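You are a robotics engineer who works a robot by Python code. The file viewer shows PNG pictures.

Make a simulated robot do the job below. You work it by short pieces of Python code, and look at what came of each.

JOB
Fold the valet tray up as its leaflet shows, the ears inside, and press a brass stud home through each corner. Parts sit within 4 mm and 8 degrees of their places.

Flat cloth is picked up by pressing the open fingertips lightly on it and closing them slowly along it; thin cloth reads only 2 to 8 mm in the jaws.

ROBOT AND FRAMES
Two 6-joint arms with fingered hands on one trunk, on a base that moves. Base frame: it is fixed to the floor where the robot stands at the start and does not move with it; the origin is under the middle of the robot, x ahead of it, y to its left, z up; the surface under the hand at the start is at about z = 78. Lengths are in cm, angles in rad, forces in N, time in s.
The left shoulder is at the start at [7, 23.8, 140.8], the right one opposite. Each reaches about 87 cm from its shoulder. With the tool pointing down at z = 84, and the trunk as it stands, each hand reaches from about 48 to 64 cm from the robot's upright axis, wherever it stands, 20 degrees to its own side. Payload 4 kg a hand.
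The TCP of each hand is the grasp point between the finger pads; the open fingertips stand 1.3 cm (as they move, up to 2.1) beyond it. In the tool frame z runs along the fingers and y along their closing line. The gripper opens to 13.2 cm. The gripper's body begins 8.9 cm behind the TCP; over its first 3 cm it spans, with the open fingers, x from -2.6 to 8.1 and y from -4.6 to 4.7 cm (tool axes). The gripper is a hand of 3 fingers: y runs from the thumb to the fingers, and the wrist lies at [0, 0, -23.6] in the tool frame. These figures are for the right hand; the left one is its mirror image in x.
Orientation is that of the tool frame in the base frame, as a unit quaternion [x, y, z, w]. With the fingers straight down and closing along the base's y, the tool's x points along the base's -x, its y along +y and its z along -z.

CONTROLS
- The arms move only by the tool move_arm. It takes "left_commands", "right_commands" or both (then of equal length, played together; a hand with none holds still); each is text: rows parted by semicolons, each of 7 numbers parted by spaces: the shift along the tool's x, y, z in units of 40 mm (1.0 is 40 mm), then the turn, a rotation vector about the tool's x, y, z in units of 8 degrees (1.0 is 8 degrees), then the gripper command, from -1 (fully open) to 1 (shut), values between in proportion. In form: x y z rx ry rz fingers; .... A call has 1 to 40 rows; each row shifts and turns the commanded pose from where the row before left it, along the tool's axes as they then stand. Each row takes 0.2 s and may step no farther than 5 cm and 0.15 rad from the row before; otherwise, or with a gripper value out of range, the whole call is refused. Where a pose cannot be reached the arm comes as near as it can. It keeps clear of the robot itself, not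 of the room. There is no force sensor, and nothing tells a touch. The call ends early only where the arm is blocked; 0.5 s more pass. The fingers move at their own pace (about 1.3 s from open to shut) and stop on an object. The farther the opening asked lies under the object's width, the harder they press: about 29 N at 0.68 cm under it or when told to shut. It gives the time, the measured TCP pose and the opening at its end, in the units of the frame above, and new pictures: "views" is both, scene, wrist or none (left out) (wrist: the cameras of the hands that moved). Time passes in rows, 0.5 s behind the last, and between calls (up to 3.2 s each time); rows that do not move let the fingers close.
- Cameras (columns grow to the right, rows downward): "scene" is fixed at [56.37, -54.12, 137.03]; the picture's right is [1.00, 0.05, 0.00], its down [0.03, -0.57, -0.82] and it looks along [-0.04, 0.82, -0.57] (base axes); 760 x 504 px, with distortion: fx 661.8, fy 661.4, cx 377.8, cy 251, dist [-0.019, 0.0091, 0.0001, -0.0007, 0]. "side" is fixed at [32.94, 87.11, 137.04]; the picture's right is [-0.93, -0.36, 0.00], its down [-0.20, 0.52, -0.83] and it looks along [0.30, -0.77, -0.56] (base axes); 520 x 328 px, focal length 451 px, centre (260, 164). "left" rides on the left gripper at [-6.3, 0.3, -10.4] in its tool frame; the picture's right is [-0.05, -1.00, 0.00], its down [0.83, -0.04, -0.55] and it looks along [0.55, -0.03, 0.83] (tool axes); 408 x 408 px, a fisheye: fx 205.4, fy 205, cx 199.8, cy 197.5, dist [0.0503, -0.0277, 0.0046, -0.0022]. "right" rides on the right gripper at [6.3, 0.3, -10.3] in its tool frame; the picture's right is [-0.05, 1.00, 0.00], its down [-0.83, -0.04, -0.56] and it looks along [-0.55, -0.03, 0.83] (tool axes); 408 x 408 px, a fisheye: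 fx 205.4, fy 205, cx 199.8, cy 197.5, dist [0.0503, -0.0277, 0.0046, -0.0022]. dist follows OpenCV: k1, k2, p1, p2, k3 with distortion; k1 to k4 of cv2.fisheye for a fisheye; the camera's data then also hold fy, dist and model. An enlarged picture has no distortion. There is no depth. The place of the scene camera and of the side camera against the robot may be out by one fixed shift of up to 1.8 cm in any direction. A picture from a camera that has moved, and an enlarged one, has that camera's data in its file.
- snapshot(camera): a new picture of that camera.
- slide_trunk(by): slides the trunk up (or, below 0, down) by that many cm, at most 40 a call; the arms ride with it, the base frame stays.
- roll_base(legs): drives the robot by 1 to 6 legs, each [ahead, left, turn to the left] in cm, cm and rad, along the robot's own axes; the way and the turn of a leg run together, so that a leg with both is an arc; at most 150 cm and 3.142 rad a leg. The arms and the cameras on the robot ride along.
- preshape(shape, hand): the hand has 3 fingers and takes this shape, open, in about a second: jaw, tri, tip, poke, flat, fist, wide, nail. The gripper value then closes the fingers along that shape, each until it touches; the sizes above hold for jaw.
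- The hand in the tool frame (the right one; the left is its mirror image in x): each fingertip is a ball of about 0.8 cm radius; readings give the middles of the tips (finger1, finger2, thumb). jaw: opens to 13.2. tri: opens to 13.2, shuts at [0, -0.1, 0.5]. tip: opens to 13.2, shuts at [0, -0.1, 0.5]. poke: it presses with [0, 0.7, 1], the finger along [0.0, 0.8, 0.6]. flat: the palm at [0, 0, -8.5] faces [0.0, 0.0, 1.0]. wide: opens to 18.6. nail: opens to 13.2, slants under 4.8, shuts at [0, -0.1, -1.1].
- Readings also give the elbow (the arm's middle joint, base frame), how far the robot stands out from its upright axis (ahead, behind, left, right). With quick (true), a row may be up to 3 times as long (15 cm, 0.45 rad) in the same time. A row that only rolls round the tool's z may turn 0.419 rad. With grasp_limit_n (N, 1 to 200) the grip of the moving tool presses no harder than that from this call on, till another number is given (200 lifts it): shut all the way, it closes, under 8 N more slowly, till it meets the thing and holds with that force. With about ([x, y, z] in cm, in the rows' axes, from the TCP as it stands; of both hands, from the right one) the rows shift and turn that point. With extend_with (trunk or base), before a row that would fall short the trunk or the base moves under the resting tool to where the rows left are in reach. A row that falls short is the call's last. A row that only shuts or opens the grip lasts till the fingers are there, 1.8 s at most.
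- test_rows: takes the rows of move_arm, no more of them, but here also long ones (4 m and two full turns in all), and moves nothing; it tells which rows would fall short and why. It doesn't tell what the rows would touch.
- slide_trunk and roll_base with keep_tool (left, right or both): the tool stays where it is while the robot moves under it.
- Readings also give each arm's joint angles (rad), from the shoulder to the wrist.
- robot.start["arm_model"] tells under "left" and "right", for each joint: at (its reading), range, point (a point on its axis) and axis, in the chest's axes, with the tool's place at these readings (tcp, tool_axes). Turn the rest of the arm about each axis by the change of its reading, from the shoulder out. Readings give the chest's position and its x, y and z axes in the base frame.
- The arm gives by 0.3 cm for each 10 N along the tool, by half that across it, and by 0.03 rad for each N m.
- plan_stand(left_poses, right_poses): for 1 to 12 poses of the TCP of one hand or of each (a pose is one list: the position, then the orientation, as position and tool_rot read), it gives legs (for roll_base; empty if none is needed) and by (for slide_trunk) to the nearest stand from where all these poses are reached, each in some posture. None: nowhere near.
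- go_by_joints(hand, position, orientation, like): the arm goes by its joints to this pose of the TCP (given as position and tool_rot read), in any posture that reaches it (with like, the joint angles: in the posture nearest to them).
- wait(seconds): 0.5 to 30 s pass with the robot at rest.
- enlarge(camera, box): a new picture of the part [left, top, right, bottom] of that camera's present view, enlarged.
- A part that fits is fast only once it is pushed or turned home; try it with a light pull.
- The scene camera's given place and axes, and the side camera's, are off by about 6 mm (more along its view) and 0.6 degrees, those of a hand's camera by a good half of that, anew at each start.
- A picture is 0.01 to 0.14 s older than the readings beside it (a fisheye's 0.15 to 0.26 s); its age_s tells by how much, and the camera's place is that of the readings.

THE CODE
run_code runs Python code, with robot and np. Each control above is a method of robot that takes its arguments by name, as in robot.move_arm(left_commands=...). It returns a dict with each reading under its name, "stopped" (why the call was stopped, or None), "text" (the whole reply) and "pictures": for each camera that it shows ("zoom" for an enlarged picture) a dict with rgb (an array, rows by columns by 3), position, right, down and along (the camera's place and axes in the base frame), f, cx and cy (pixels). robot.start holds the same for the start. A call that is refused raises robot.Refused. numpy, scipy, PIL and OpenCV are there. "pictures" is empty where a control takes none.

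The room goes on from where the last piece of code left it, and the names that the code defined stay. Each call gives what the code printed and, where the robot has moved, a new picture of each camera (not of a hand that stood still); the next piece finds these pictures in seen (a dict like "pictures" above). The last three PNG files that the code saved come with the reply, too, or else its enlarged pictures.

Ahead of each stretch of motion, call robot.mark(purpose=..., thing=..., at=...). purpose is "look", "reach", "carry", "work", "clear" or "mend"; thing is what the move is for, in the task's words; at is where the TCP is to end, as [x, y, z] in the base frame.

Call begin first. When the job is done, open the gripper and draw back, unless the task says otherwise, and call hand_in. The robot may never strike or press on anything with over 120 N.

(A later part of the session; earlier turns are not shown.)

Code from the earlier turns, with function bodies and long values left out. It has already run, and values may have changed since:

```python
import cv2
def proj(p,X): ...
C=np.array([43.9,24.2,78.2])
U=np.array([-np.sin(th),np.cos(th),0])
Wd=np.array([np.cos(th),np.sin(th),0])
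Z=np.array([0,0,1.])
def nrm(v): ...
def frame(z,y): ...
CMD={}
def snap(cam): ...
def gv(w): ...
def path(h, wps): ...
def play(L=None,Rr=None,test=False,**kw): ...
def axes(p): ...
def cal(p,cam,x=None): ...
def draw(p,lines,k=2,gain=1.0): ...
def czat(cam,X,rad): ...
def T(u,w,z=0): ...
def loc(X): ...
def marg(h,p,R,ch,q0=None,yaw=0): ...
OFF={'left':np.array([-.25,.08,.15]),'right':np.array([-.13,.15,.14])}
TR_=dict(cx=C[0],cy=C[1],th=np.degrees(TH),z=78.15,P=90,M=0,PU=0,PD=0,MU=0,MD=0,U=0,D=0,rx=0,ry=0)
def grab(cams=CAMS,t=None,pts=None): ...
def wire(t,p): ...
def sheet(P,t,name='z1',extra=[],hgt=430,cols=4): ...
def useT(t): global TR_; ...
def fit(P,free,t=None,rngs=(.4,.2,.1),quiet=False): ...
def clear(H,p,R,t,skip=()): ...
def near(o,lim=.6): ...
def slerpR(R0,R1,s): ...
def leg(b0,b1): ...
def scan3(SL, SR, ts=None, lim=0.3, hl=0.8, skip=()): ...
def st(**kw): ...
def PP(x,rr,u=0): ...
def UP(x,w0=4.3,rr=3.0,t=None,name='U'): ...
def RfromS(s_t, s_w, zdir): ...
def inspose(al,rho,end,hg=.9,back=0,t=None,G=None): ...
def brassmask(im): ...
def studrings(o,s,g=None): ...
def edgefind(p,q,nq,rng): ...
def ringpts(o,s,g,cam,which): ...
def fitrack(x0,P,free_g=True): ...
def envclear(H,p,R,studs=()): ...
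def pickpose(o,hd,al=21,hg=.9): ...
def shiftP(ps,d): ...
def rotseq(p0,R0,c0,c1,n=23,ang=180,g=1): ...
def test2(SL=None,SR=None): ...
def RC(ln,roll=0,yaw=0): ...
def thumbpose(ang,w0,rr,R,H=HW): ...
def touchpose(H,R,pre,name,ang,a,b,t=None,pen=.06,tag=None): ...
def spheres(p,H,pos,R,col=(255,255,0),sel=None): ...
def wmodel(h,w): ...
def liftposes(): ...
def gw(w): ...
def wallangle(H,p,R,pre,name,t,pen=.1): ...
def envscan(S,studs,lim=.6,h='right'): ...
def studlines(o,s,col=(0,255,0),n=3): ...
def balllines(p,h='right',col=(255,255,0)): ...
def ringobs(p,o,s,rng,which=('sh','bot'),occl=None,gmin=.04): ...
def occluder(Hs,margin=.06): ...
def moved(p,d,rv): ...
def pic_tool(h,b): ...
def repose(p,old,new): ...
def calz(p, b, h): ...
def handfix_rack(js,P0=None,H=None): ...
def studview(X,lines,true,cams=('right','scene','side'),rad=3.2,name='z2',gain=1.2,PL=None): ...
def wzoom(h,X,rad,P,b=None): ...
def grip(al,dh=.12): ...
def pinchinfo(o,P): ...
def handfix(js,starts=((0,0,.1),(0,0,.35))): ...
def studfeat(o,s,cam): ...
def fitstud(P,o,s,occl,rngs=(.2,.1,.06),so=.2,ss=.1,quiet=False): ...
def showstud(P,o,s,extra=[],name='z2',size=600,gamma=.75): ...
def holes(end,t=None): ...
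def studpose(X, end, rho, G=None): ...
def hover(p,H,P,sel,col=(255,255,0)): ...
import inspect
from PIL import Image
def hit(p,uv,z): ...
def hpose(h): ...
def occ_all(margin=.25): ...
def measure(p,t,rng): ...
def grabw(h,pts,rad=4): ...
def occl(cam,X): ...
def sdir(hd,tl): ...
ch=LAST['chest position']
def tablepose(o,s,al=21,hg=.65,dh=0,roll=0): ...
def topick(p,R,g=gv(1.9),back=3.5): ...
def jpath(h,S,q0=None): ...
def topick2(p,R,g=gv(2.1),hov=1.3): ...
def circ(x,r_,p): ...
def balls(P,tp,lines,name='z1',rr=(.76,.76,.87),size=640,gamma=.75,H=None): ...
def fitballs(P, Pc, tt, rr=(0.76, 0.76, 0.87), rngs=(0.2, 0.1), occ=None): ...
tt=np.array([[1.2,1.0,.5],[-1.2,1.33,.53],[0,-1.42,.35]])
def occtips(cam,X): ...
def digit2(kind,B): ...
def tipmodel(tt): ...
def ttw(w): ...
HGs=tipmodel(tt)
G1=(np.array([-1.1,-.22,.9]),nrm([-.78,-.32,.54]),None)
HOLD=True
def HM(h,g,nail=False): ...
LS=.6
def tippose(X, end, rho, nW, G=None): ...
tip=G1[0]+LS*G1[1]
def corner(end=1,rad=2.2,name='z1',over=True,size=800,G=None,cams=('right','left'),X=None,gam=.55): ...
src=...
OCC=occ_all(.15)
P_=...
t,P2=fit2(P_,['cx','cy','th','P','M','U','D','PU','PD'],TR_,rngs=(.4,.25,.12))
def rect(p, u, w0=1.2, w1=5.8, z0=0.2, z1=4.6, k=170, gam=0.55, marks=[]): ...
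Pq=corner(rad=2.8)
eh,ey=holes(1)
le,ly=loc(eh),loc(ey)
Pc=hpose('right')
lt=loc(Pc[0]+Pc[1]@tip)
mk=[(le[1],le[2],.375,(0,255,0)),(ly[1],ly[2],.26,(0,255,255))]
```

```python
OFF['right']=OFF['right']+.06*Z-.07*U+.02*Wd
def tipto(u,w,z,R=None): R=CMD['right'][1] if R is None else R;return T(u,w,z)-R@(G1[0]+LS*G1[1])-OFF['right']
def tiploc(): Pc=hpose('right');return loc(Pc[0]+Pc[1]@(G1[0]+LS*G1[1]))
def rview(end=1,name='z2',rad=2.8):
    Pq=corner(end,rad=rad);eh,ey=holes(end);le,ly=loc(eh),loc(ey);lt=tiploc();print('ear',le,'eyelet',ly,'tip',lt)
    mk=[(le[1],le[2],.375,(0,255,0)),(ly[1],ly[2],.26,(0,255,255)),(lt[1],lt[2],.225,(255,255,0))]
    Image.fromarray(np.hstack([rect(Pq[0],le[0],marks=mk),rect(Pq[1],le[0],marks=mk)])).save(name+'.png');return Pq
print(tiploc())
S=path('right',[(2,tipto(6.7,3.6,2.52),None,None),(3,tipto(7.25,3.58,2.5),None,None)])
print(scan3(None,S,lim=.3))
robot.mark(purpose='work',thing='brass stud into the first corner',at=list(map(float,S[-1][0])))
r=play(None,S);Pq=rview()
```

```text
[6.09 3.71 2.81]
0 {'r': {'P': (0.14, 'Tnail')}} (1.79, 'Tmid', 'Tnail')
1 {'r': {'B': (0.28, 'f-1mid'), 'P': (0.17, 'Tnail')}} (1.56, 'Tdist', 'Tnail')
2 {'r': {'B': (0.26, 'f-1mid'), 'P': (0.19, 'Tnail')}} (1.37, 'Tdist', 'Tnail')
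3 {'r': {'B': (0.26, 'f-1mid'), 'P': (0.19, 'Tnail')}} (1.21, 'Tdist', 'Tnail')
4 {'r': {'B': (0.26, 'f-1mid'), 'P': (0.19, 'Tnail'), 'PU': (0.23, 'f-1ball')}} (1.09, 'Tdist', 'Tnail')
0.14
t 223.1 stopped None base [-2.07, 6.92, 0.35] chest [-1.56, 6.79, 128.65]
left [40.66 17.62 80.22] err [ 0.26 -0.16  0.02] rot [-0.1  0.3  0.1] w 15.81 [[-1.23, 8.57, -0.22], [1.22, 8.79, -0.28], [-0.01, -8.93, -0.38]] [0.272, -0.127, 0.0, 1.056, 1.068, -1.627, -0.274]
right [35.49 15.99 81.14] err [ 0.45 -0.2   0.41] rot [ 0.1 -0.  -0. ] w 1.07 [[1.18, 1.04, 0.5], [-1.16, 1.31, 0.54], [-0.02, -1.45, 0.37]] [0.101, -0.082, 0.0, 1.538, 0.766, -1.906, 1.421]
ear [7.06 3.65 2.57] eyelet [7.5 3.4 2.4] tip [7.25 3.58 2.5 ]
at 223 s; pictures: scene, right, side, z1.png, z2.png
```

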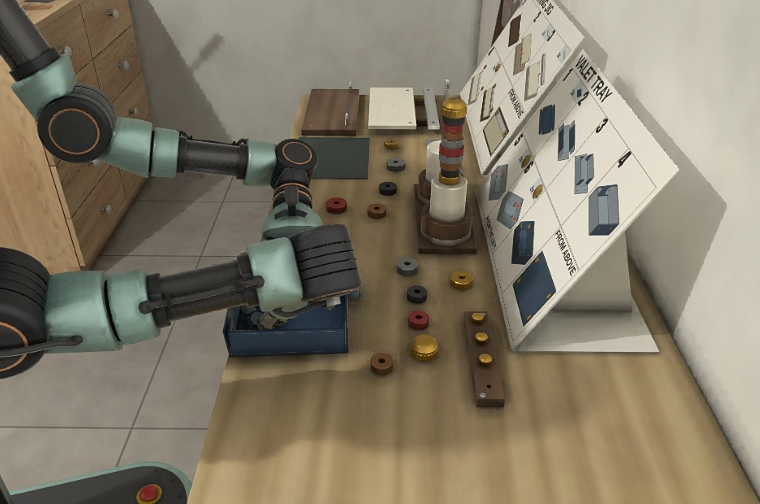

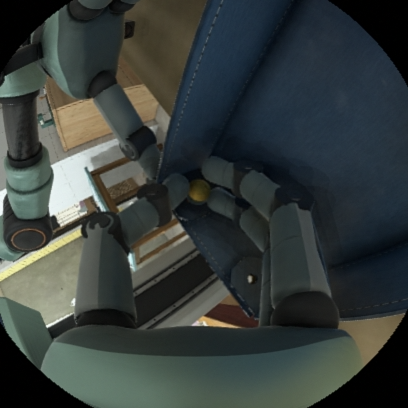

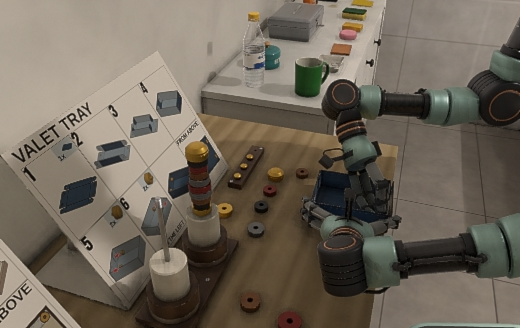

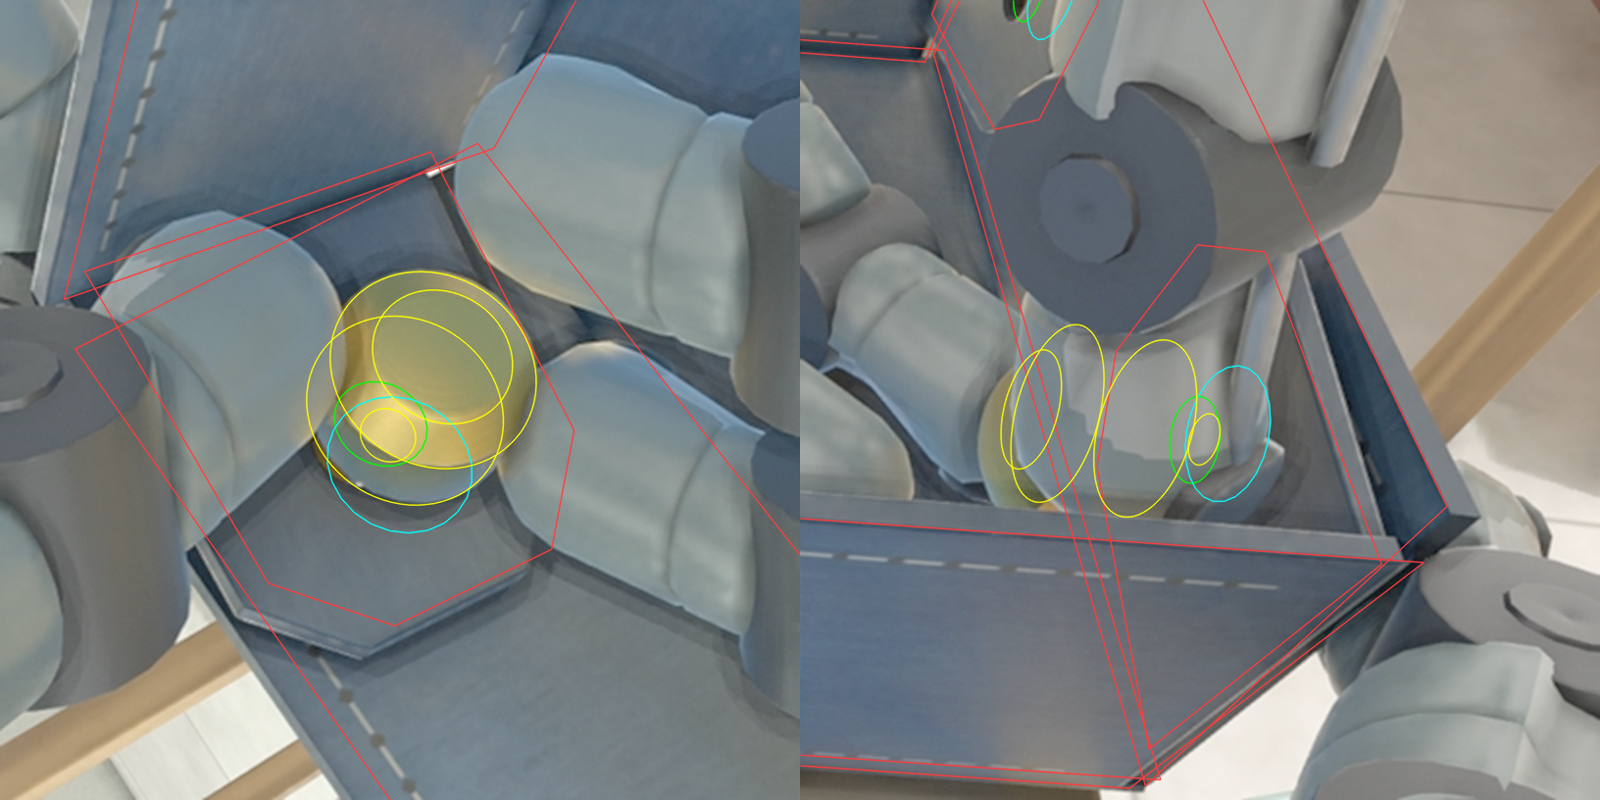

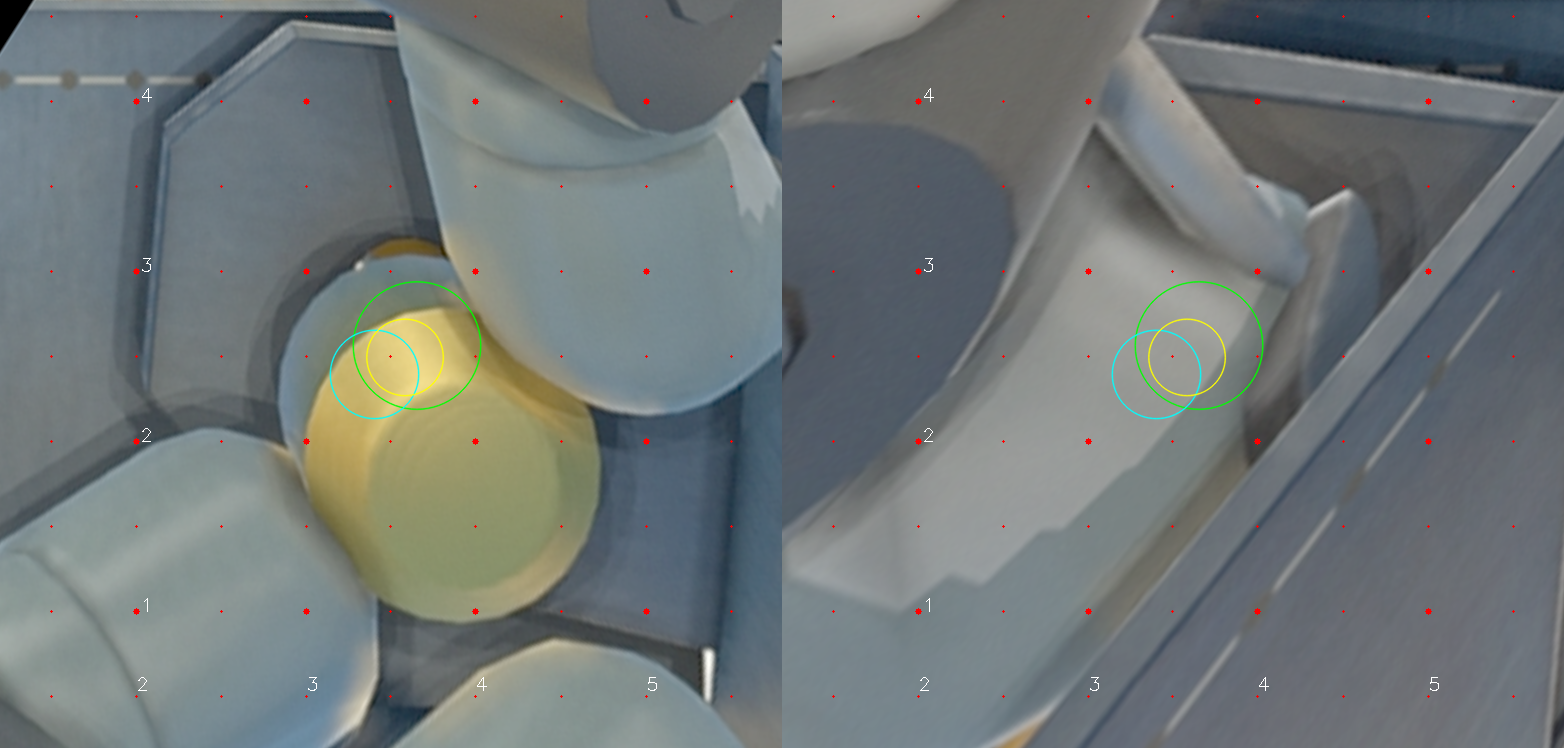

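```python
bb=snap('right');print({k:v for k,v in bb.items() if k!='rgb'})
def handfit(end=1,show=False):
    global OCC;OCC=occ_all(.15)
    P_=grab(('scene','side'))+grabw('left',[T(7.3,3.5,2.5),T(-7.3,3.5,2.5),T(-7.3,-3.5,2.5),T(0,5.5,3)],5)+grabw('right',[T(end*7.3,3.5,2.5),T(end*7.3,-3.5,2.5),T(end*2,5.5,3)])
    t,P2=fit2(P_,['cx','cy','th','P','M','U','D','PU','PD'],TR_,rngs=(.35,.2,.1))
    if show: sheet(P2,t,'z3',hgt=470)
    a,b_=P_[-1],P2[-1];X=holes(end,t)[0];d=b_['position']+axes(b_)@axes(a).T@(X-a['position'])-X
    print('hand shift u,w,z',np.round([d@U,d@Wd,d[2]],2));return t,d
t,d=handfit()
def headU(end=1):
    # how far the stud's outline in the left camera lies from the model, as a shift along U
    Pc=hpose('right');o=Pc[0]+Pc[1]@G1[0];s=Pc[1]@G1[1];p=wzoom('left',o,1.8,hpose('left'))
    q=dict(p,rgb=(255*(p['rgb']/255.)**.55).astype(np.uint8));L=studlines(o,s,(255,255,0),3)
    tp=tt@Pc[1].T+Pc[0];L+=[(circ(x,r_,p),(255,0,255)) for x,r_ in zip(tp,(.76,.76,.87))]
    Image.fromarray(draw(q,L+wire(TR_,p),k=2)).save('z3.png')
useT(t);OFF['right']=OFF['right']+d;print(OFF);Pq=rview();headU()
```

```text
{'position': array([45.75, 14.03, 87.3 ]), 'right': array([ 0.3549, -0.5463, -0.7586]), 'down': array([-0.3663, -0.8279,  0.4248]), 'along': array([-0.8602,  0.1271, -0.494 ]), 'f': 205.4, 'cx': 199.8, 'cy': 197.5, 'fy': 205.0, 'dist': array([ 0.0503, -0.0277,  0.0046, -0.0022]), 'model': 'fisheye', 'age_s': 0.206}
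{'cx': 41.19, 'cy': 13.07, 'th': 95.92, 'P': 83.65, 'M': 90.53, 'U': 85.83, 'D': 88.79, 'PU': 83.71, 'PD': 87.87} {'M': 314, 'U': 69, 'P': 327, 'PU': 11, 'MU': 46, 'PD': 58, 'MD': 143, 'D': 107} med res mm 0.15 {'left': [-0.06, -0.06, -0.12], 'right': [0.25, -0.04, -0.09], 'scene': [-0.02, 0.06, 0.01], 'side': [-0.01, -0.02, -0.04]}
hand shift u,w,z [-0.16 -0.12 -0.16]
{'left': array([ 0.2 , -0.16,  0.13]), 'right': array([ 0.65486543, -0.17357629,  0.27170073])}
ear [7.35 3.69 2.6 ] eyelet [7.58 3.4  2.4 ] tip [7.15 3.59 2.34]
at 223 s; pictures: z1.png, z2.png, z3.png
```

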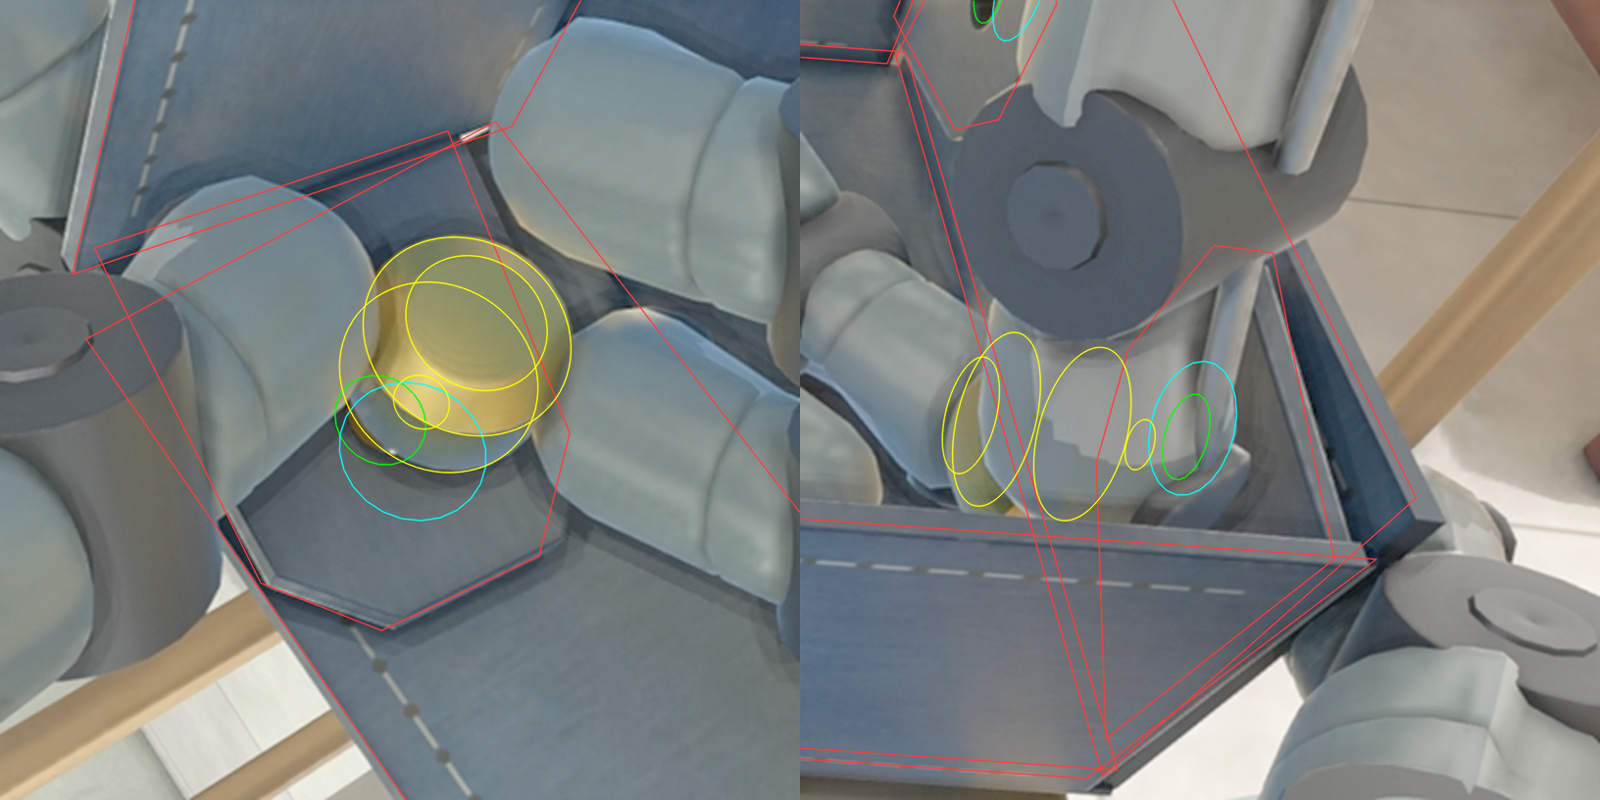

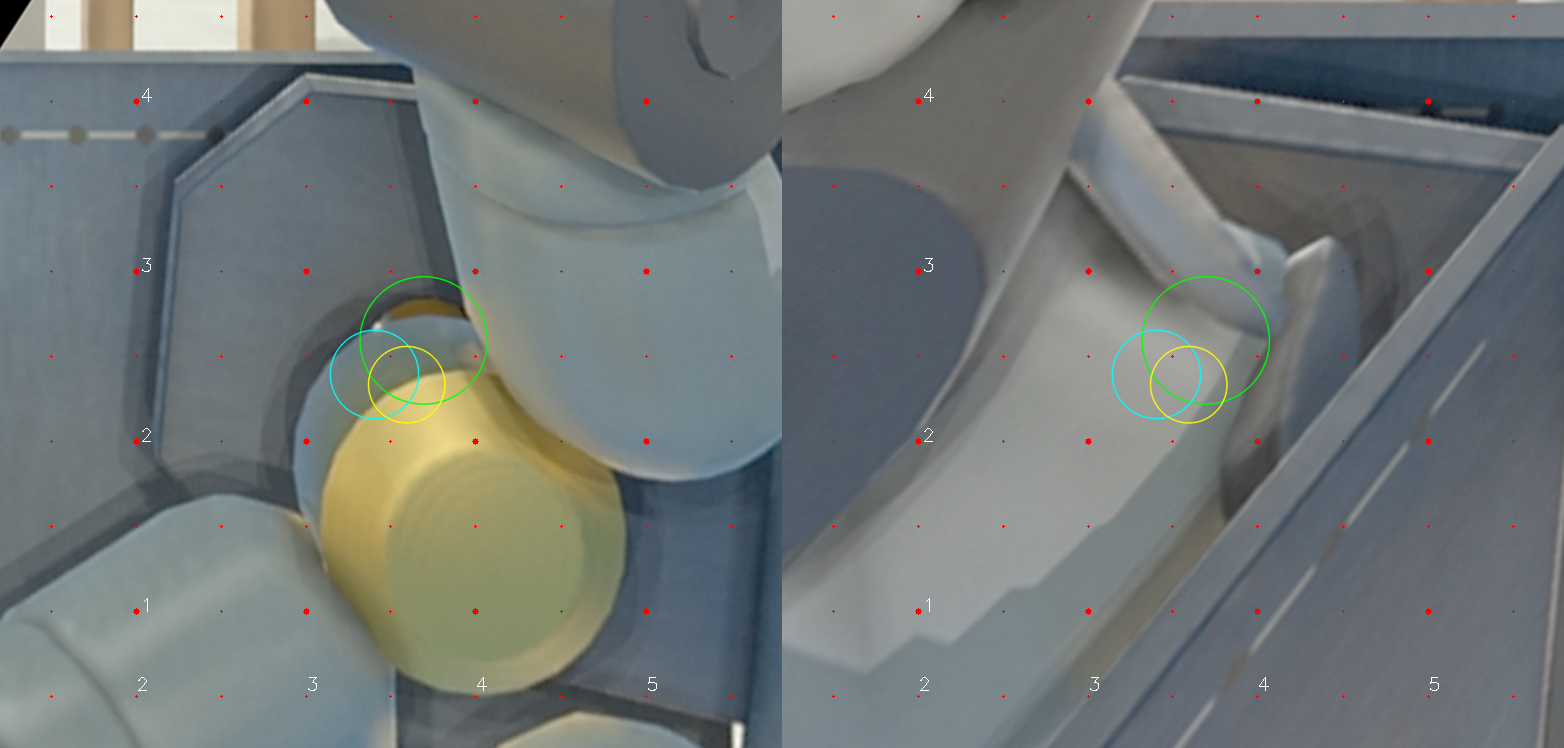

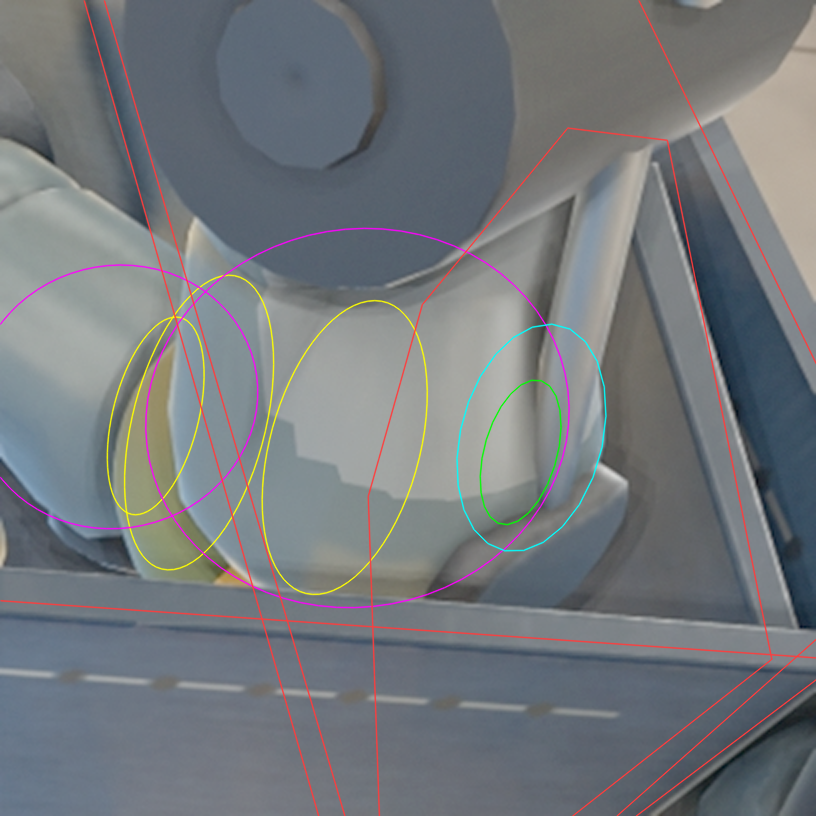

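```python
useT(st(cx=41.12,cy=13.19,th=95.89,P=84.51,M=90.48,U=87.74,D=88.95,PU=91.5,PD=88.08))
def settip(u,w,z): Pc=hpose('right');OFF['right']=OFF['right']+T(u,w,z)-(Pc[0]+Pc[1]@(G1[0]+LS*G1[1]))
settip(7.12,3.57,2.31);print(OFF['right'])
S=path('right',[(1,tipto(7.14,3.56,2.45),None,None),(2,tipto(7.36,3.55,2.45),None,None),(2,tipto(7.42,3.42,2.41),None,None),(1,None,None,None)])
print(scan3(None,S,lim=.15))
r=play(None,S);Pq=rview()
```

```text
[ 0.61750108 -0.06509378  0.24      ]
2 {'r': {'PU': (0.13, 'f-1ball')}} (1.01, 'Tdist', 'Tnail')
3 {'r': {'PU': (0.1, 'f-1ball')}} (0.99, 'Tdist', 'Tnail')
4 {'r': {'PU': (0.09, 'Tnail')}} (0.98, 'Tdist', 'Tnail')
5 {'r': {'PU': (0.09, 'Tnail')}} (0.98, 'Tdist', 'Tnail')
0.09
t 224.4 stopped None base [-2.07, 6.92, 0.35] chest [-1.56, 6.78, 128.65]
left [40.65 17.61 80.22] err [ 0.25 -0.17  0.02] rot [0.1 0.3 0.1] w 15.84 [[-1.23, 8.57, -0.22], [1.22, 8.79, -0.28], [-0.06, -8.88, -0.53]] [0.271, -0.129, 0.0, 1.058, 1.068, -1.627, -0.274]
right [35.21 15.7  81.2 ] err [ 0.45 -0.31  0.37] rot [ 0.1 -0.  -0. ] w 1.06 [[1.18, 1.04, 0.5], [-1.16, 1.31, 0.54], [-0.01, -1.38, 0.38]] [0.089, -0.08, 0.0, 1.552, 0.77, -1.909, 1.422]
ear [7.07 3.65 2.57] eyelet [7.5 3.4 2.4] tip [7.42 3.42 2.41]
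at 224 s; pictures: scene, right, side, z1.png, z2.png
```

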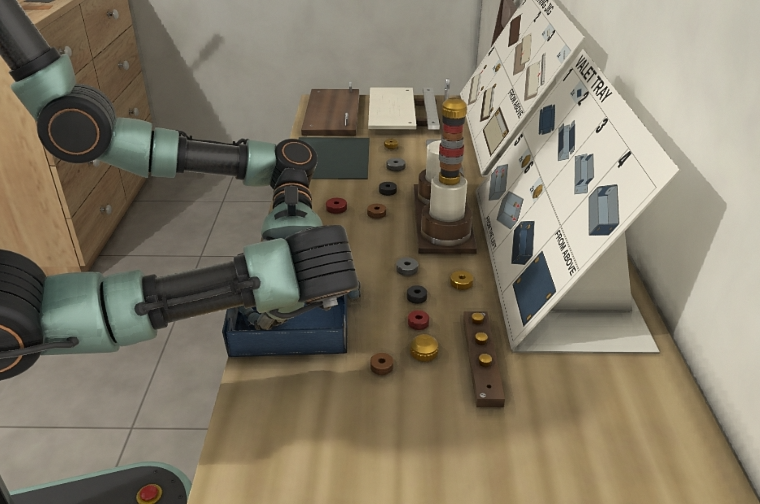

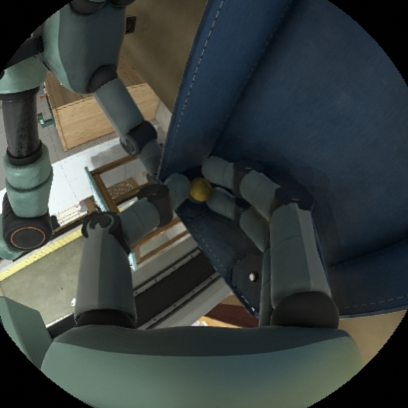

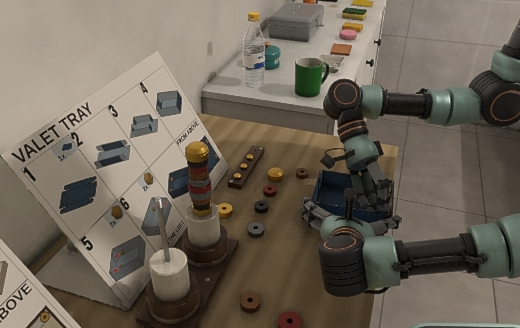

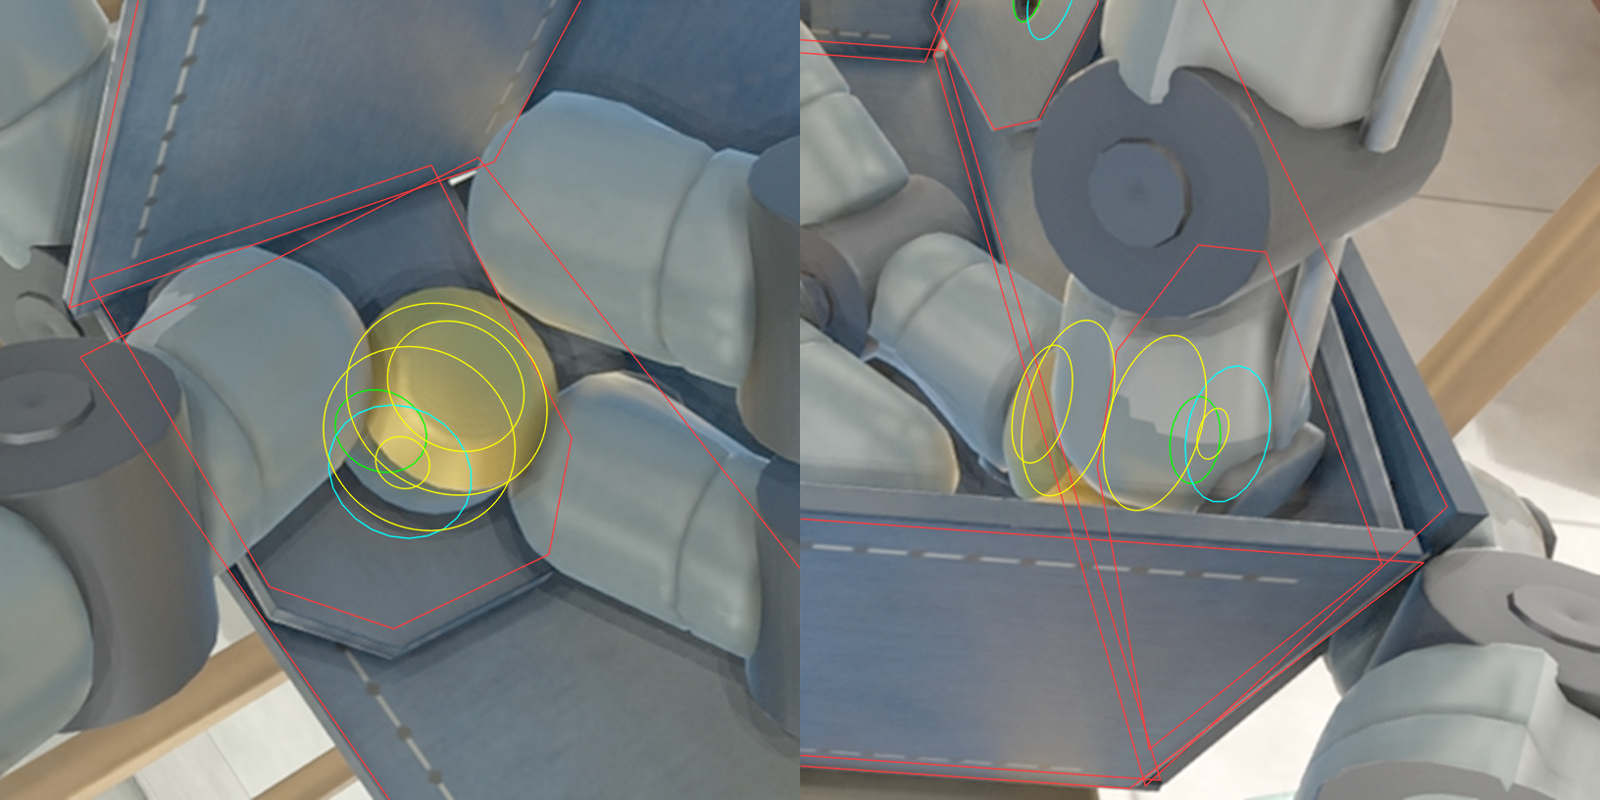

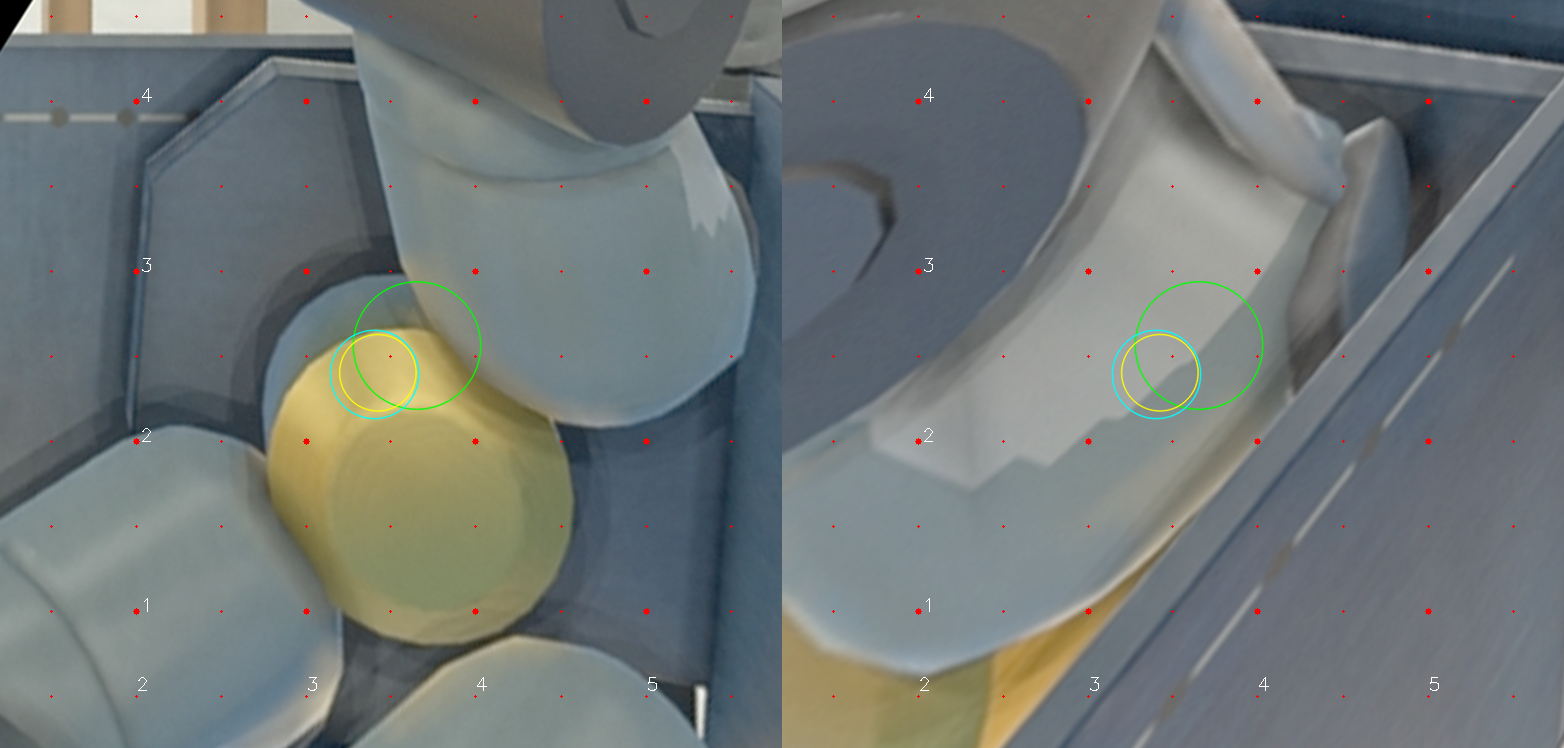

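```python
corner(cams=('side','left'),rad=2,name='z1',over=False,X=T(6.9,3.5,2.5));corner(cams=('side','left'),rad=2,name='z2',X=T(6.9,3.5,2.5))
Pc=hpose('right');tp=tt@Pc[1].T+Pc[0];Pt=Pc;o=Pc[0]+Pc[1]@G1[0];s=Pc[1]@G1[1]
pr=wzoom('right',o-.5*s,1.6,Pc);pr['cam']='right'
o5,s5=fitstud([pr],o+Pc[1]@[.08,.03,.0],s,occtips,rngs=(.12,.08,.05),so=.15,ss=.15)
print(Pc[1].T@(o5-Pc[0]),Pc[1].T@s5);showstud([pr],o5,s5,name='z3',size=800,gamma=.55)
```

```text
stud fit: shift [ 0.13 -0.05  0.03] tilt deg [-6.3  3.6] res 0.003 [83]
[-0.88668614 -0.14511401  0.86436583] [-0.69866746 -0.32739901  0.63613966]
at 224 s; pictures: z1.png, z2.png, z3.png
```

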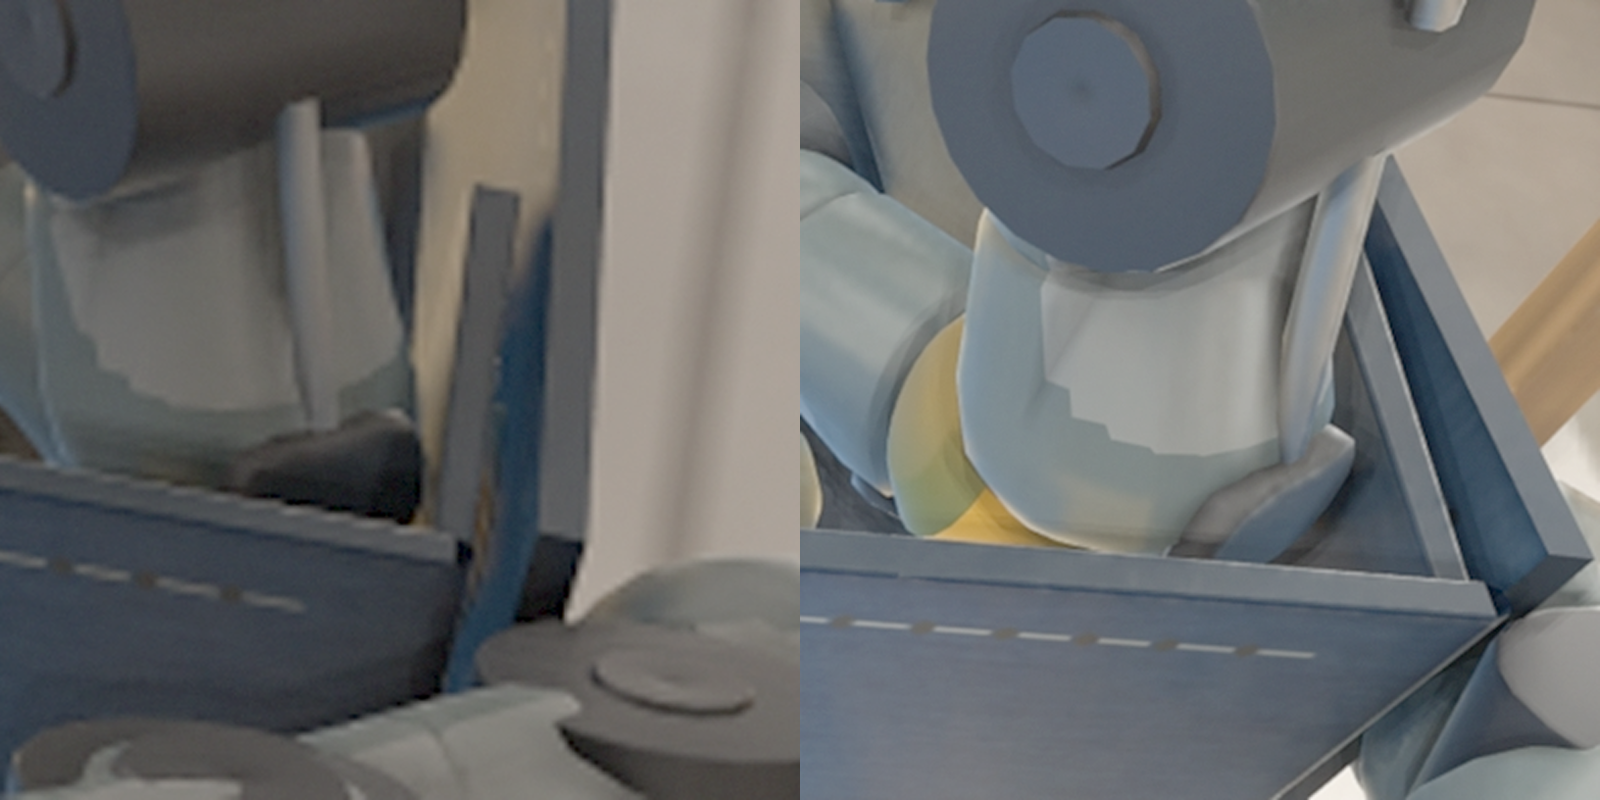

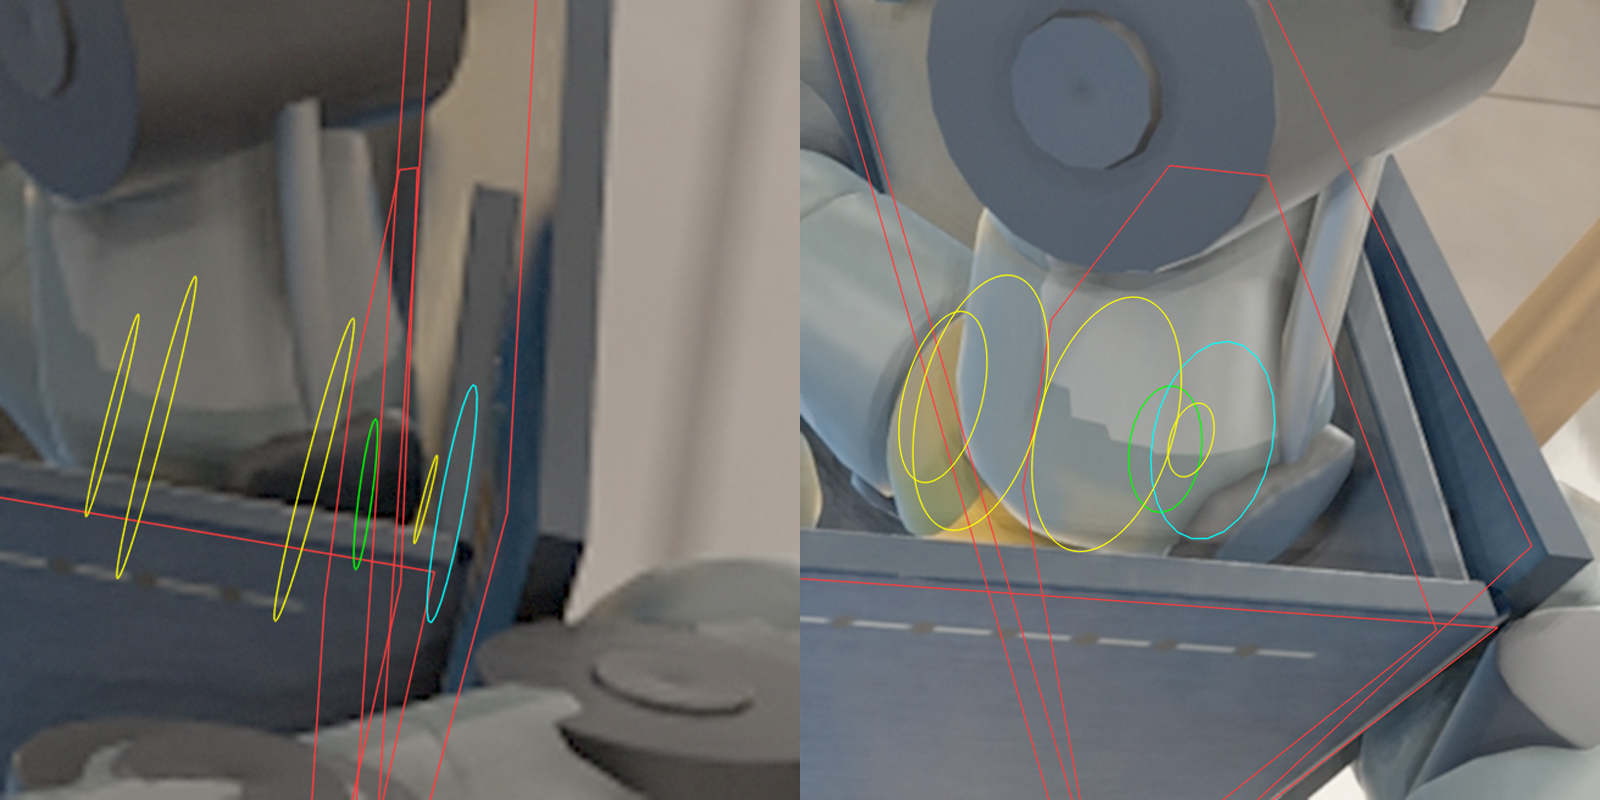

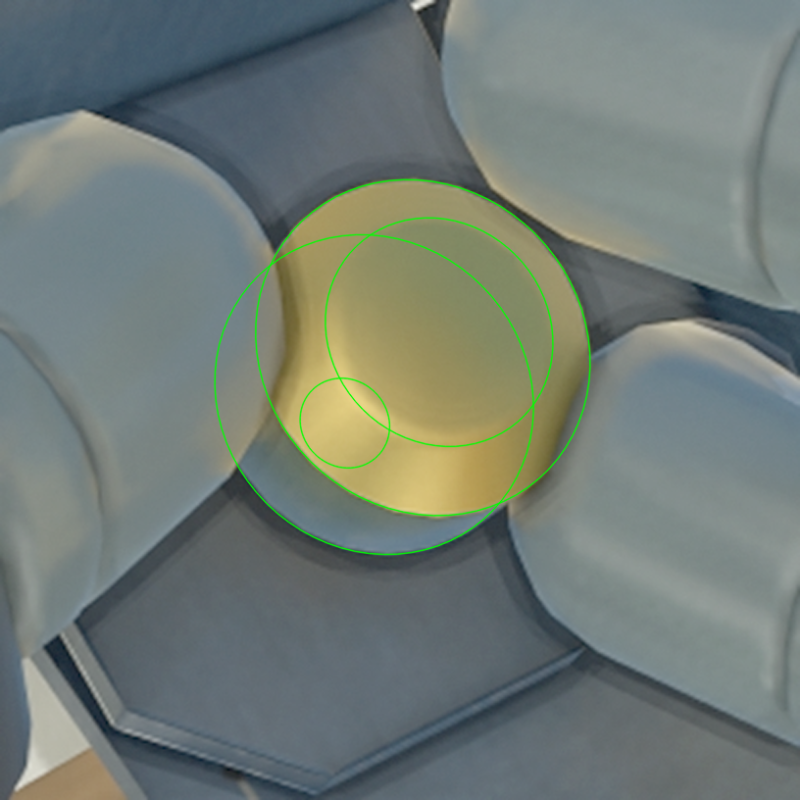

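```python
def onplane(p,X,u):
    o=p['position'];d=X-o;k=(u-loc(o)[0])/(d@U);Y=o+k*d-C;return np.array([Y@Wd,(o+k*d)[2]-C[2]]).round(2)
for ls in(.45,.6): print(ls,onplane(pr,o5+ls*s5,7.07),loc(o5+ls*s5))
print(loc(pr['position']),np.round([s5@U,s5@Wd,s5[2]],2))
a=onplane(pr,o5+.6*s5,7.07)
Pq0=wzoom('right',T(7.07,3.5,2.5),2.8,Pc)
Image.fromarray(rect(Pq0,7.07,marks=[(a[0],a[1],.225,(255,255,0)),(3.49,2.61,.375,(0,255,0))])).save('z2.png')
print(loc(C),C)
```

```text
0.45 [3.53 2.33] [7.04 3.52 2.35]
0.6 [3.51 2.4 ] [7.19 3.54 2.33]
[-5.06  0.1   9.3 ] [ 0.98  0.17 -0.13]
[0. 0. 0.] [41.12 13.19 78.25]
at 224 s; pictures: z2.png
```

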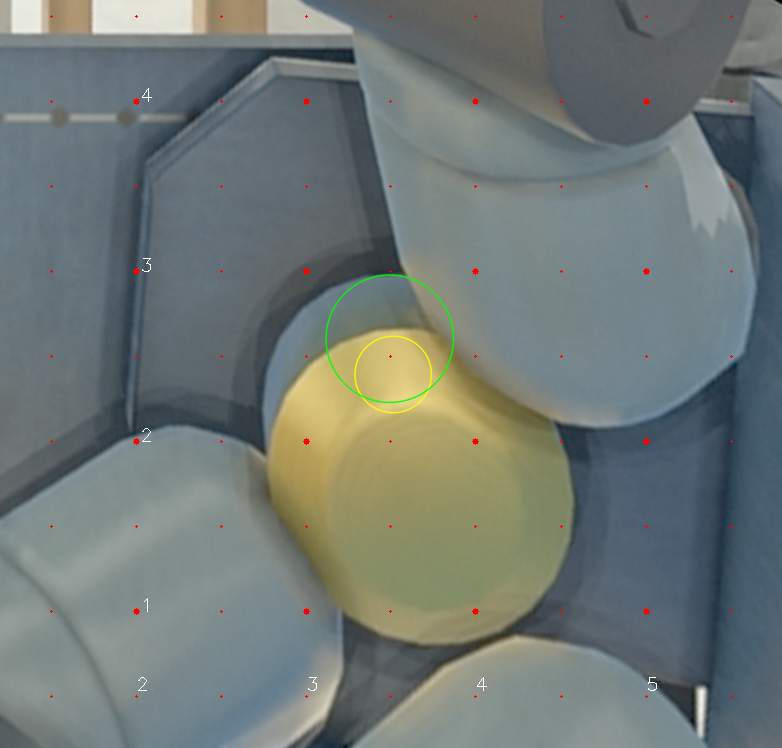

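```python
G1=(np.array([-.94,-.15,.95]),nrm([-.70,-.33,.636]),None)
def restpose(o,s,G):
    m=nrm(-Z-s*(-Z@s));vt=nrm(np.array([-1.2,1.33,.53])-[0,-1.42,.35]);zt=np.cross(vt,G[1]);zt*=np.sign(zt[2])
    R=frame(s,m)@frame(G[1],zt).T;return o-R@G[0],R
qq=[.1,-.08,0,1.55,.77,-1.9,1.42];cs=cal(snap('scene'),'scene')['position']
for xy in((43,1),(46,0),(48,-1)):
  for hd in(-160,-135,-110,-90):
    o=np.array([*xy,78.51]);s=sdir(hd,44)
    A=restpose(o,s,G1);B=tablepose(o,s,22,.88,.1)
    m1,q1=marg('right',*A,ch,qq,.35);m2,q2=marg('right',*B,ch,q1,.35)
    wr=B[0]-23.6*B[1][:,2];d=nrm(o-cs)
    print(xy,hd,round(m1,2),round(m2,2),q2.round(2),'wrist off ray',np.linalg.norm(np.cross(wr-cs,d)).round(1),'view',round(float(d@s),2),near(clear(HM('right',gv(2.1)),*B,TR_),1.2),near(envclear(HM('right',gv(2.1)),*B),1.2))
```

```text
(43, 1) -160 -0.04 -0.02 [-0.31 -0.18  0.    2.1  -0.14 -1.36  1.11] wrist off ray 17.6 view 0.46 {'table': (-0.05, 'Tnail')} {'table': (-0.05, 'Tnail')}
(43, 1) -135 -0.0 0.17 [-0.29  0.01  0.    2.08  0.18 -1.42  0.78] wrist off ray 14.9 view 0.26 {'table': (-0.05, 'Tnail')} {'table': (-0.05, 'Tnail')}
(43, 1) -110 0.04 0.32 [-0.22  0.16  0.    2.02  0.45 -1.5   0.42] wrist off ray 11.9 view 0.11 {'table': (-0.05, 'Tnail')} {'table': (-0.05, 'Tnail')}
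(43, 1) -90 0.08 0.37 [-0.14  0.21  0.    1.94  0.59 -1.61  0.1 ] wrist off ray 10.2 view 0.04 {'table': (-0.05, 'Tnail')} {'table': (-0.05, 'Tnail')}
(46, 0) -160 0.06 0.09 [-0.23 -0.07  0.    2.03 -0.06 -1.39  1.17] wrist off ray 17.1 view 0.45 {'table': (-0.05, 'Tnail')} {'table': (-0.05, 'Tnail')}
(46, 0) -135 0.09 0.27 [-0.21  0.1   0.    2.01  0.26 -1.42  0.81] wrist off ray 14.3 view 0.25 {'table': (-0.05, 'Tnail')} {'table': (-0.05, 'Tnail')}
(46, 0) -110 0.13 0.39 [-0.14  0.23  0.    1.94  0.52 -1.49  0.43] wrist off ray 11.4 view 0.11 {'table': (-0.05, 'Tnail')} {'table': (-0.05, 'Tnail')}
(46, 0) -90 0.16 0.38 [-0.06  0.26  0.    1.85  0.65 -1.6   0.1 ] wrist off ray 9.7 view 0.05 {'table': (-0.05, 'Tnail')} {'table': (-0.05, 'Tnail')}
(48, -1) -160 0.12 0.17 [-0.18  0.01  0.    1.99  0.   -1.4   1.2 ] wrist off ray 16.8 view 0.44 {'table': (-0.05, 'Tnail')} {'table': (-0.05, 'Tnail')}
(48, -1) -135 0.16 0.33 [-0.16  0.17  0.    1.96  0.32 -1.41  0.83] wrist off ray 13.9 view 0.25 {'table': (-0.05, 'Tnail')} {'table': (-0.05, 'Tnail')}
(48, -1) -110 0.2 0.44 [-0.1   0.28  0.    1.88  0.57 -1.48  0.43] wrist off ray 10.9 view 0.12 {'table': (-0.05, 'Tnail')} {'table': (-0.05, 'Tnail')}
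(48, -1) -90 0.2 0.39 [-0.02  0.3   0.    1.79  0.69 -1.59  0.08] wrist off ray 9.4 view 0.06 {'table': (-0.05, 'Tnail')} {'table': (-0.05, 'Tnail')}
at 224 s; pictures: none, as the robot has not moved
```

```python
OFF['right']=np.array([.5,-.17,.22])
o6=np.array([46,0,78.51]);s6=sdir(-115,44);p,R=restpose(o6,s6,G1);p=p+.1*Z-OFF['right']
pc,Rc=CMD['right']
W=[(2,pc-.8*U-.1*Wd,Rc,None),(4,pc-4*Rc[:,2]+1.2*Z-1.3*U,Rc,None),(6,np.array([43.5,5.5,85.6]),slerpR(Rc,R,.6),None),(5,p+[0,0,1.6],R,None),(2,p+.25*Z,R,None),(2,p,R,None)]
S=path('right',W);print([j[0] for j in jpath('right',S)])
w1=scan3(None,S[:-3],lim=.5);ok=test2(None,S);print(w1,ok,near(envclear(HGs,p+OFF['right'],R),1))
if ok and w1>.1:
    robot.mark(purpose='mend',thing='brass stud, gripped anew on the table',at=list(map(float,p)))
    r=play(None,S+[(p,R,gv(2.1))]);HOLD=False
    Pc=hpose('right');OCC=occ_all()
    Pf=[czat('scene',o6+[0,0,.5],2.4),czat('side',o6+[0,0,.5],2.4),wzoom('right',o6+[0,0,.5],2.4,Pc)]
    tp=ttw(1.98)@Pc[1].T+Pc[0];balls(Pf,tp,studlines(o6,s6,n=4))
```

```text
[0.07, 0.07, 0.06, 0.04, 0.01, -0.0, -0.04, -0.11, -0.17, -0.2, -0.21, -0.2, -0.16, -0.06, 0.01, 0.09, 0.12, 0.12, 0.12, 0.12, 0.12]
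0 {'r': {'B': (0.15, 'f-1mid'), 'P': (0.47, 'Tnail'), 'PU': (0.32, 'Tnail'), 'table': (0.35, 'f-1mid')}} (1.21, 'Tdist', 'Tnail')
1 {'r': {'B': (0.15, 'f-1mid'), 'table': (0.35, 'f-1mid')}} (1.6, 'Tdist', 'Tnail')
right hand would fall short: row 8, 9, 10, 11, 12 (row 8: joint 5 at its end (1 is at the shoulder); short by 1.7 cm and 0.122 rad; another posture of the arm reaches the last pose; with extend_with the robot looks for a place from which the rows are in reach)
right fingertips at the last pose, as now bent (base frame): [[47.2, 1.9, 79.4], [47.3, -0.5, 79.1], [44.7, 0.8, 79.1]]
0.15 False {'table': (0.13, 'Tnail')}
at 224 s; pictures: scene, side
```

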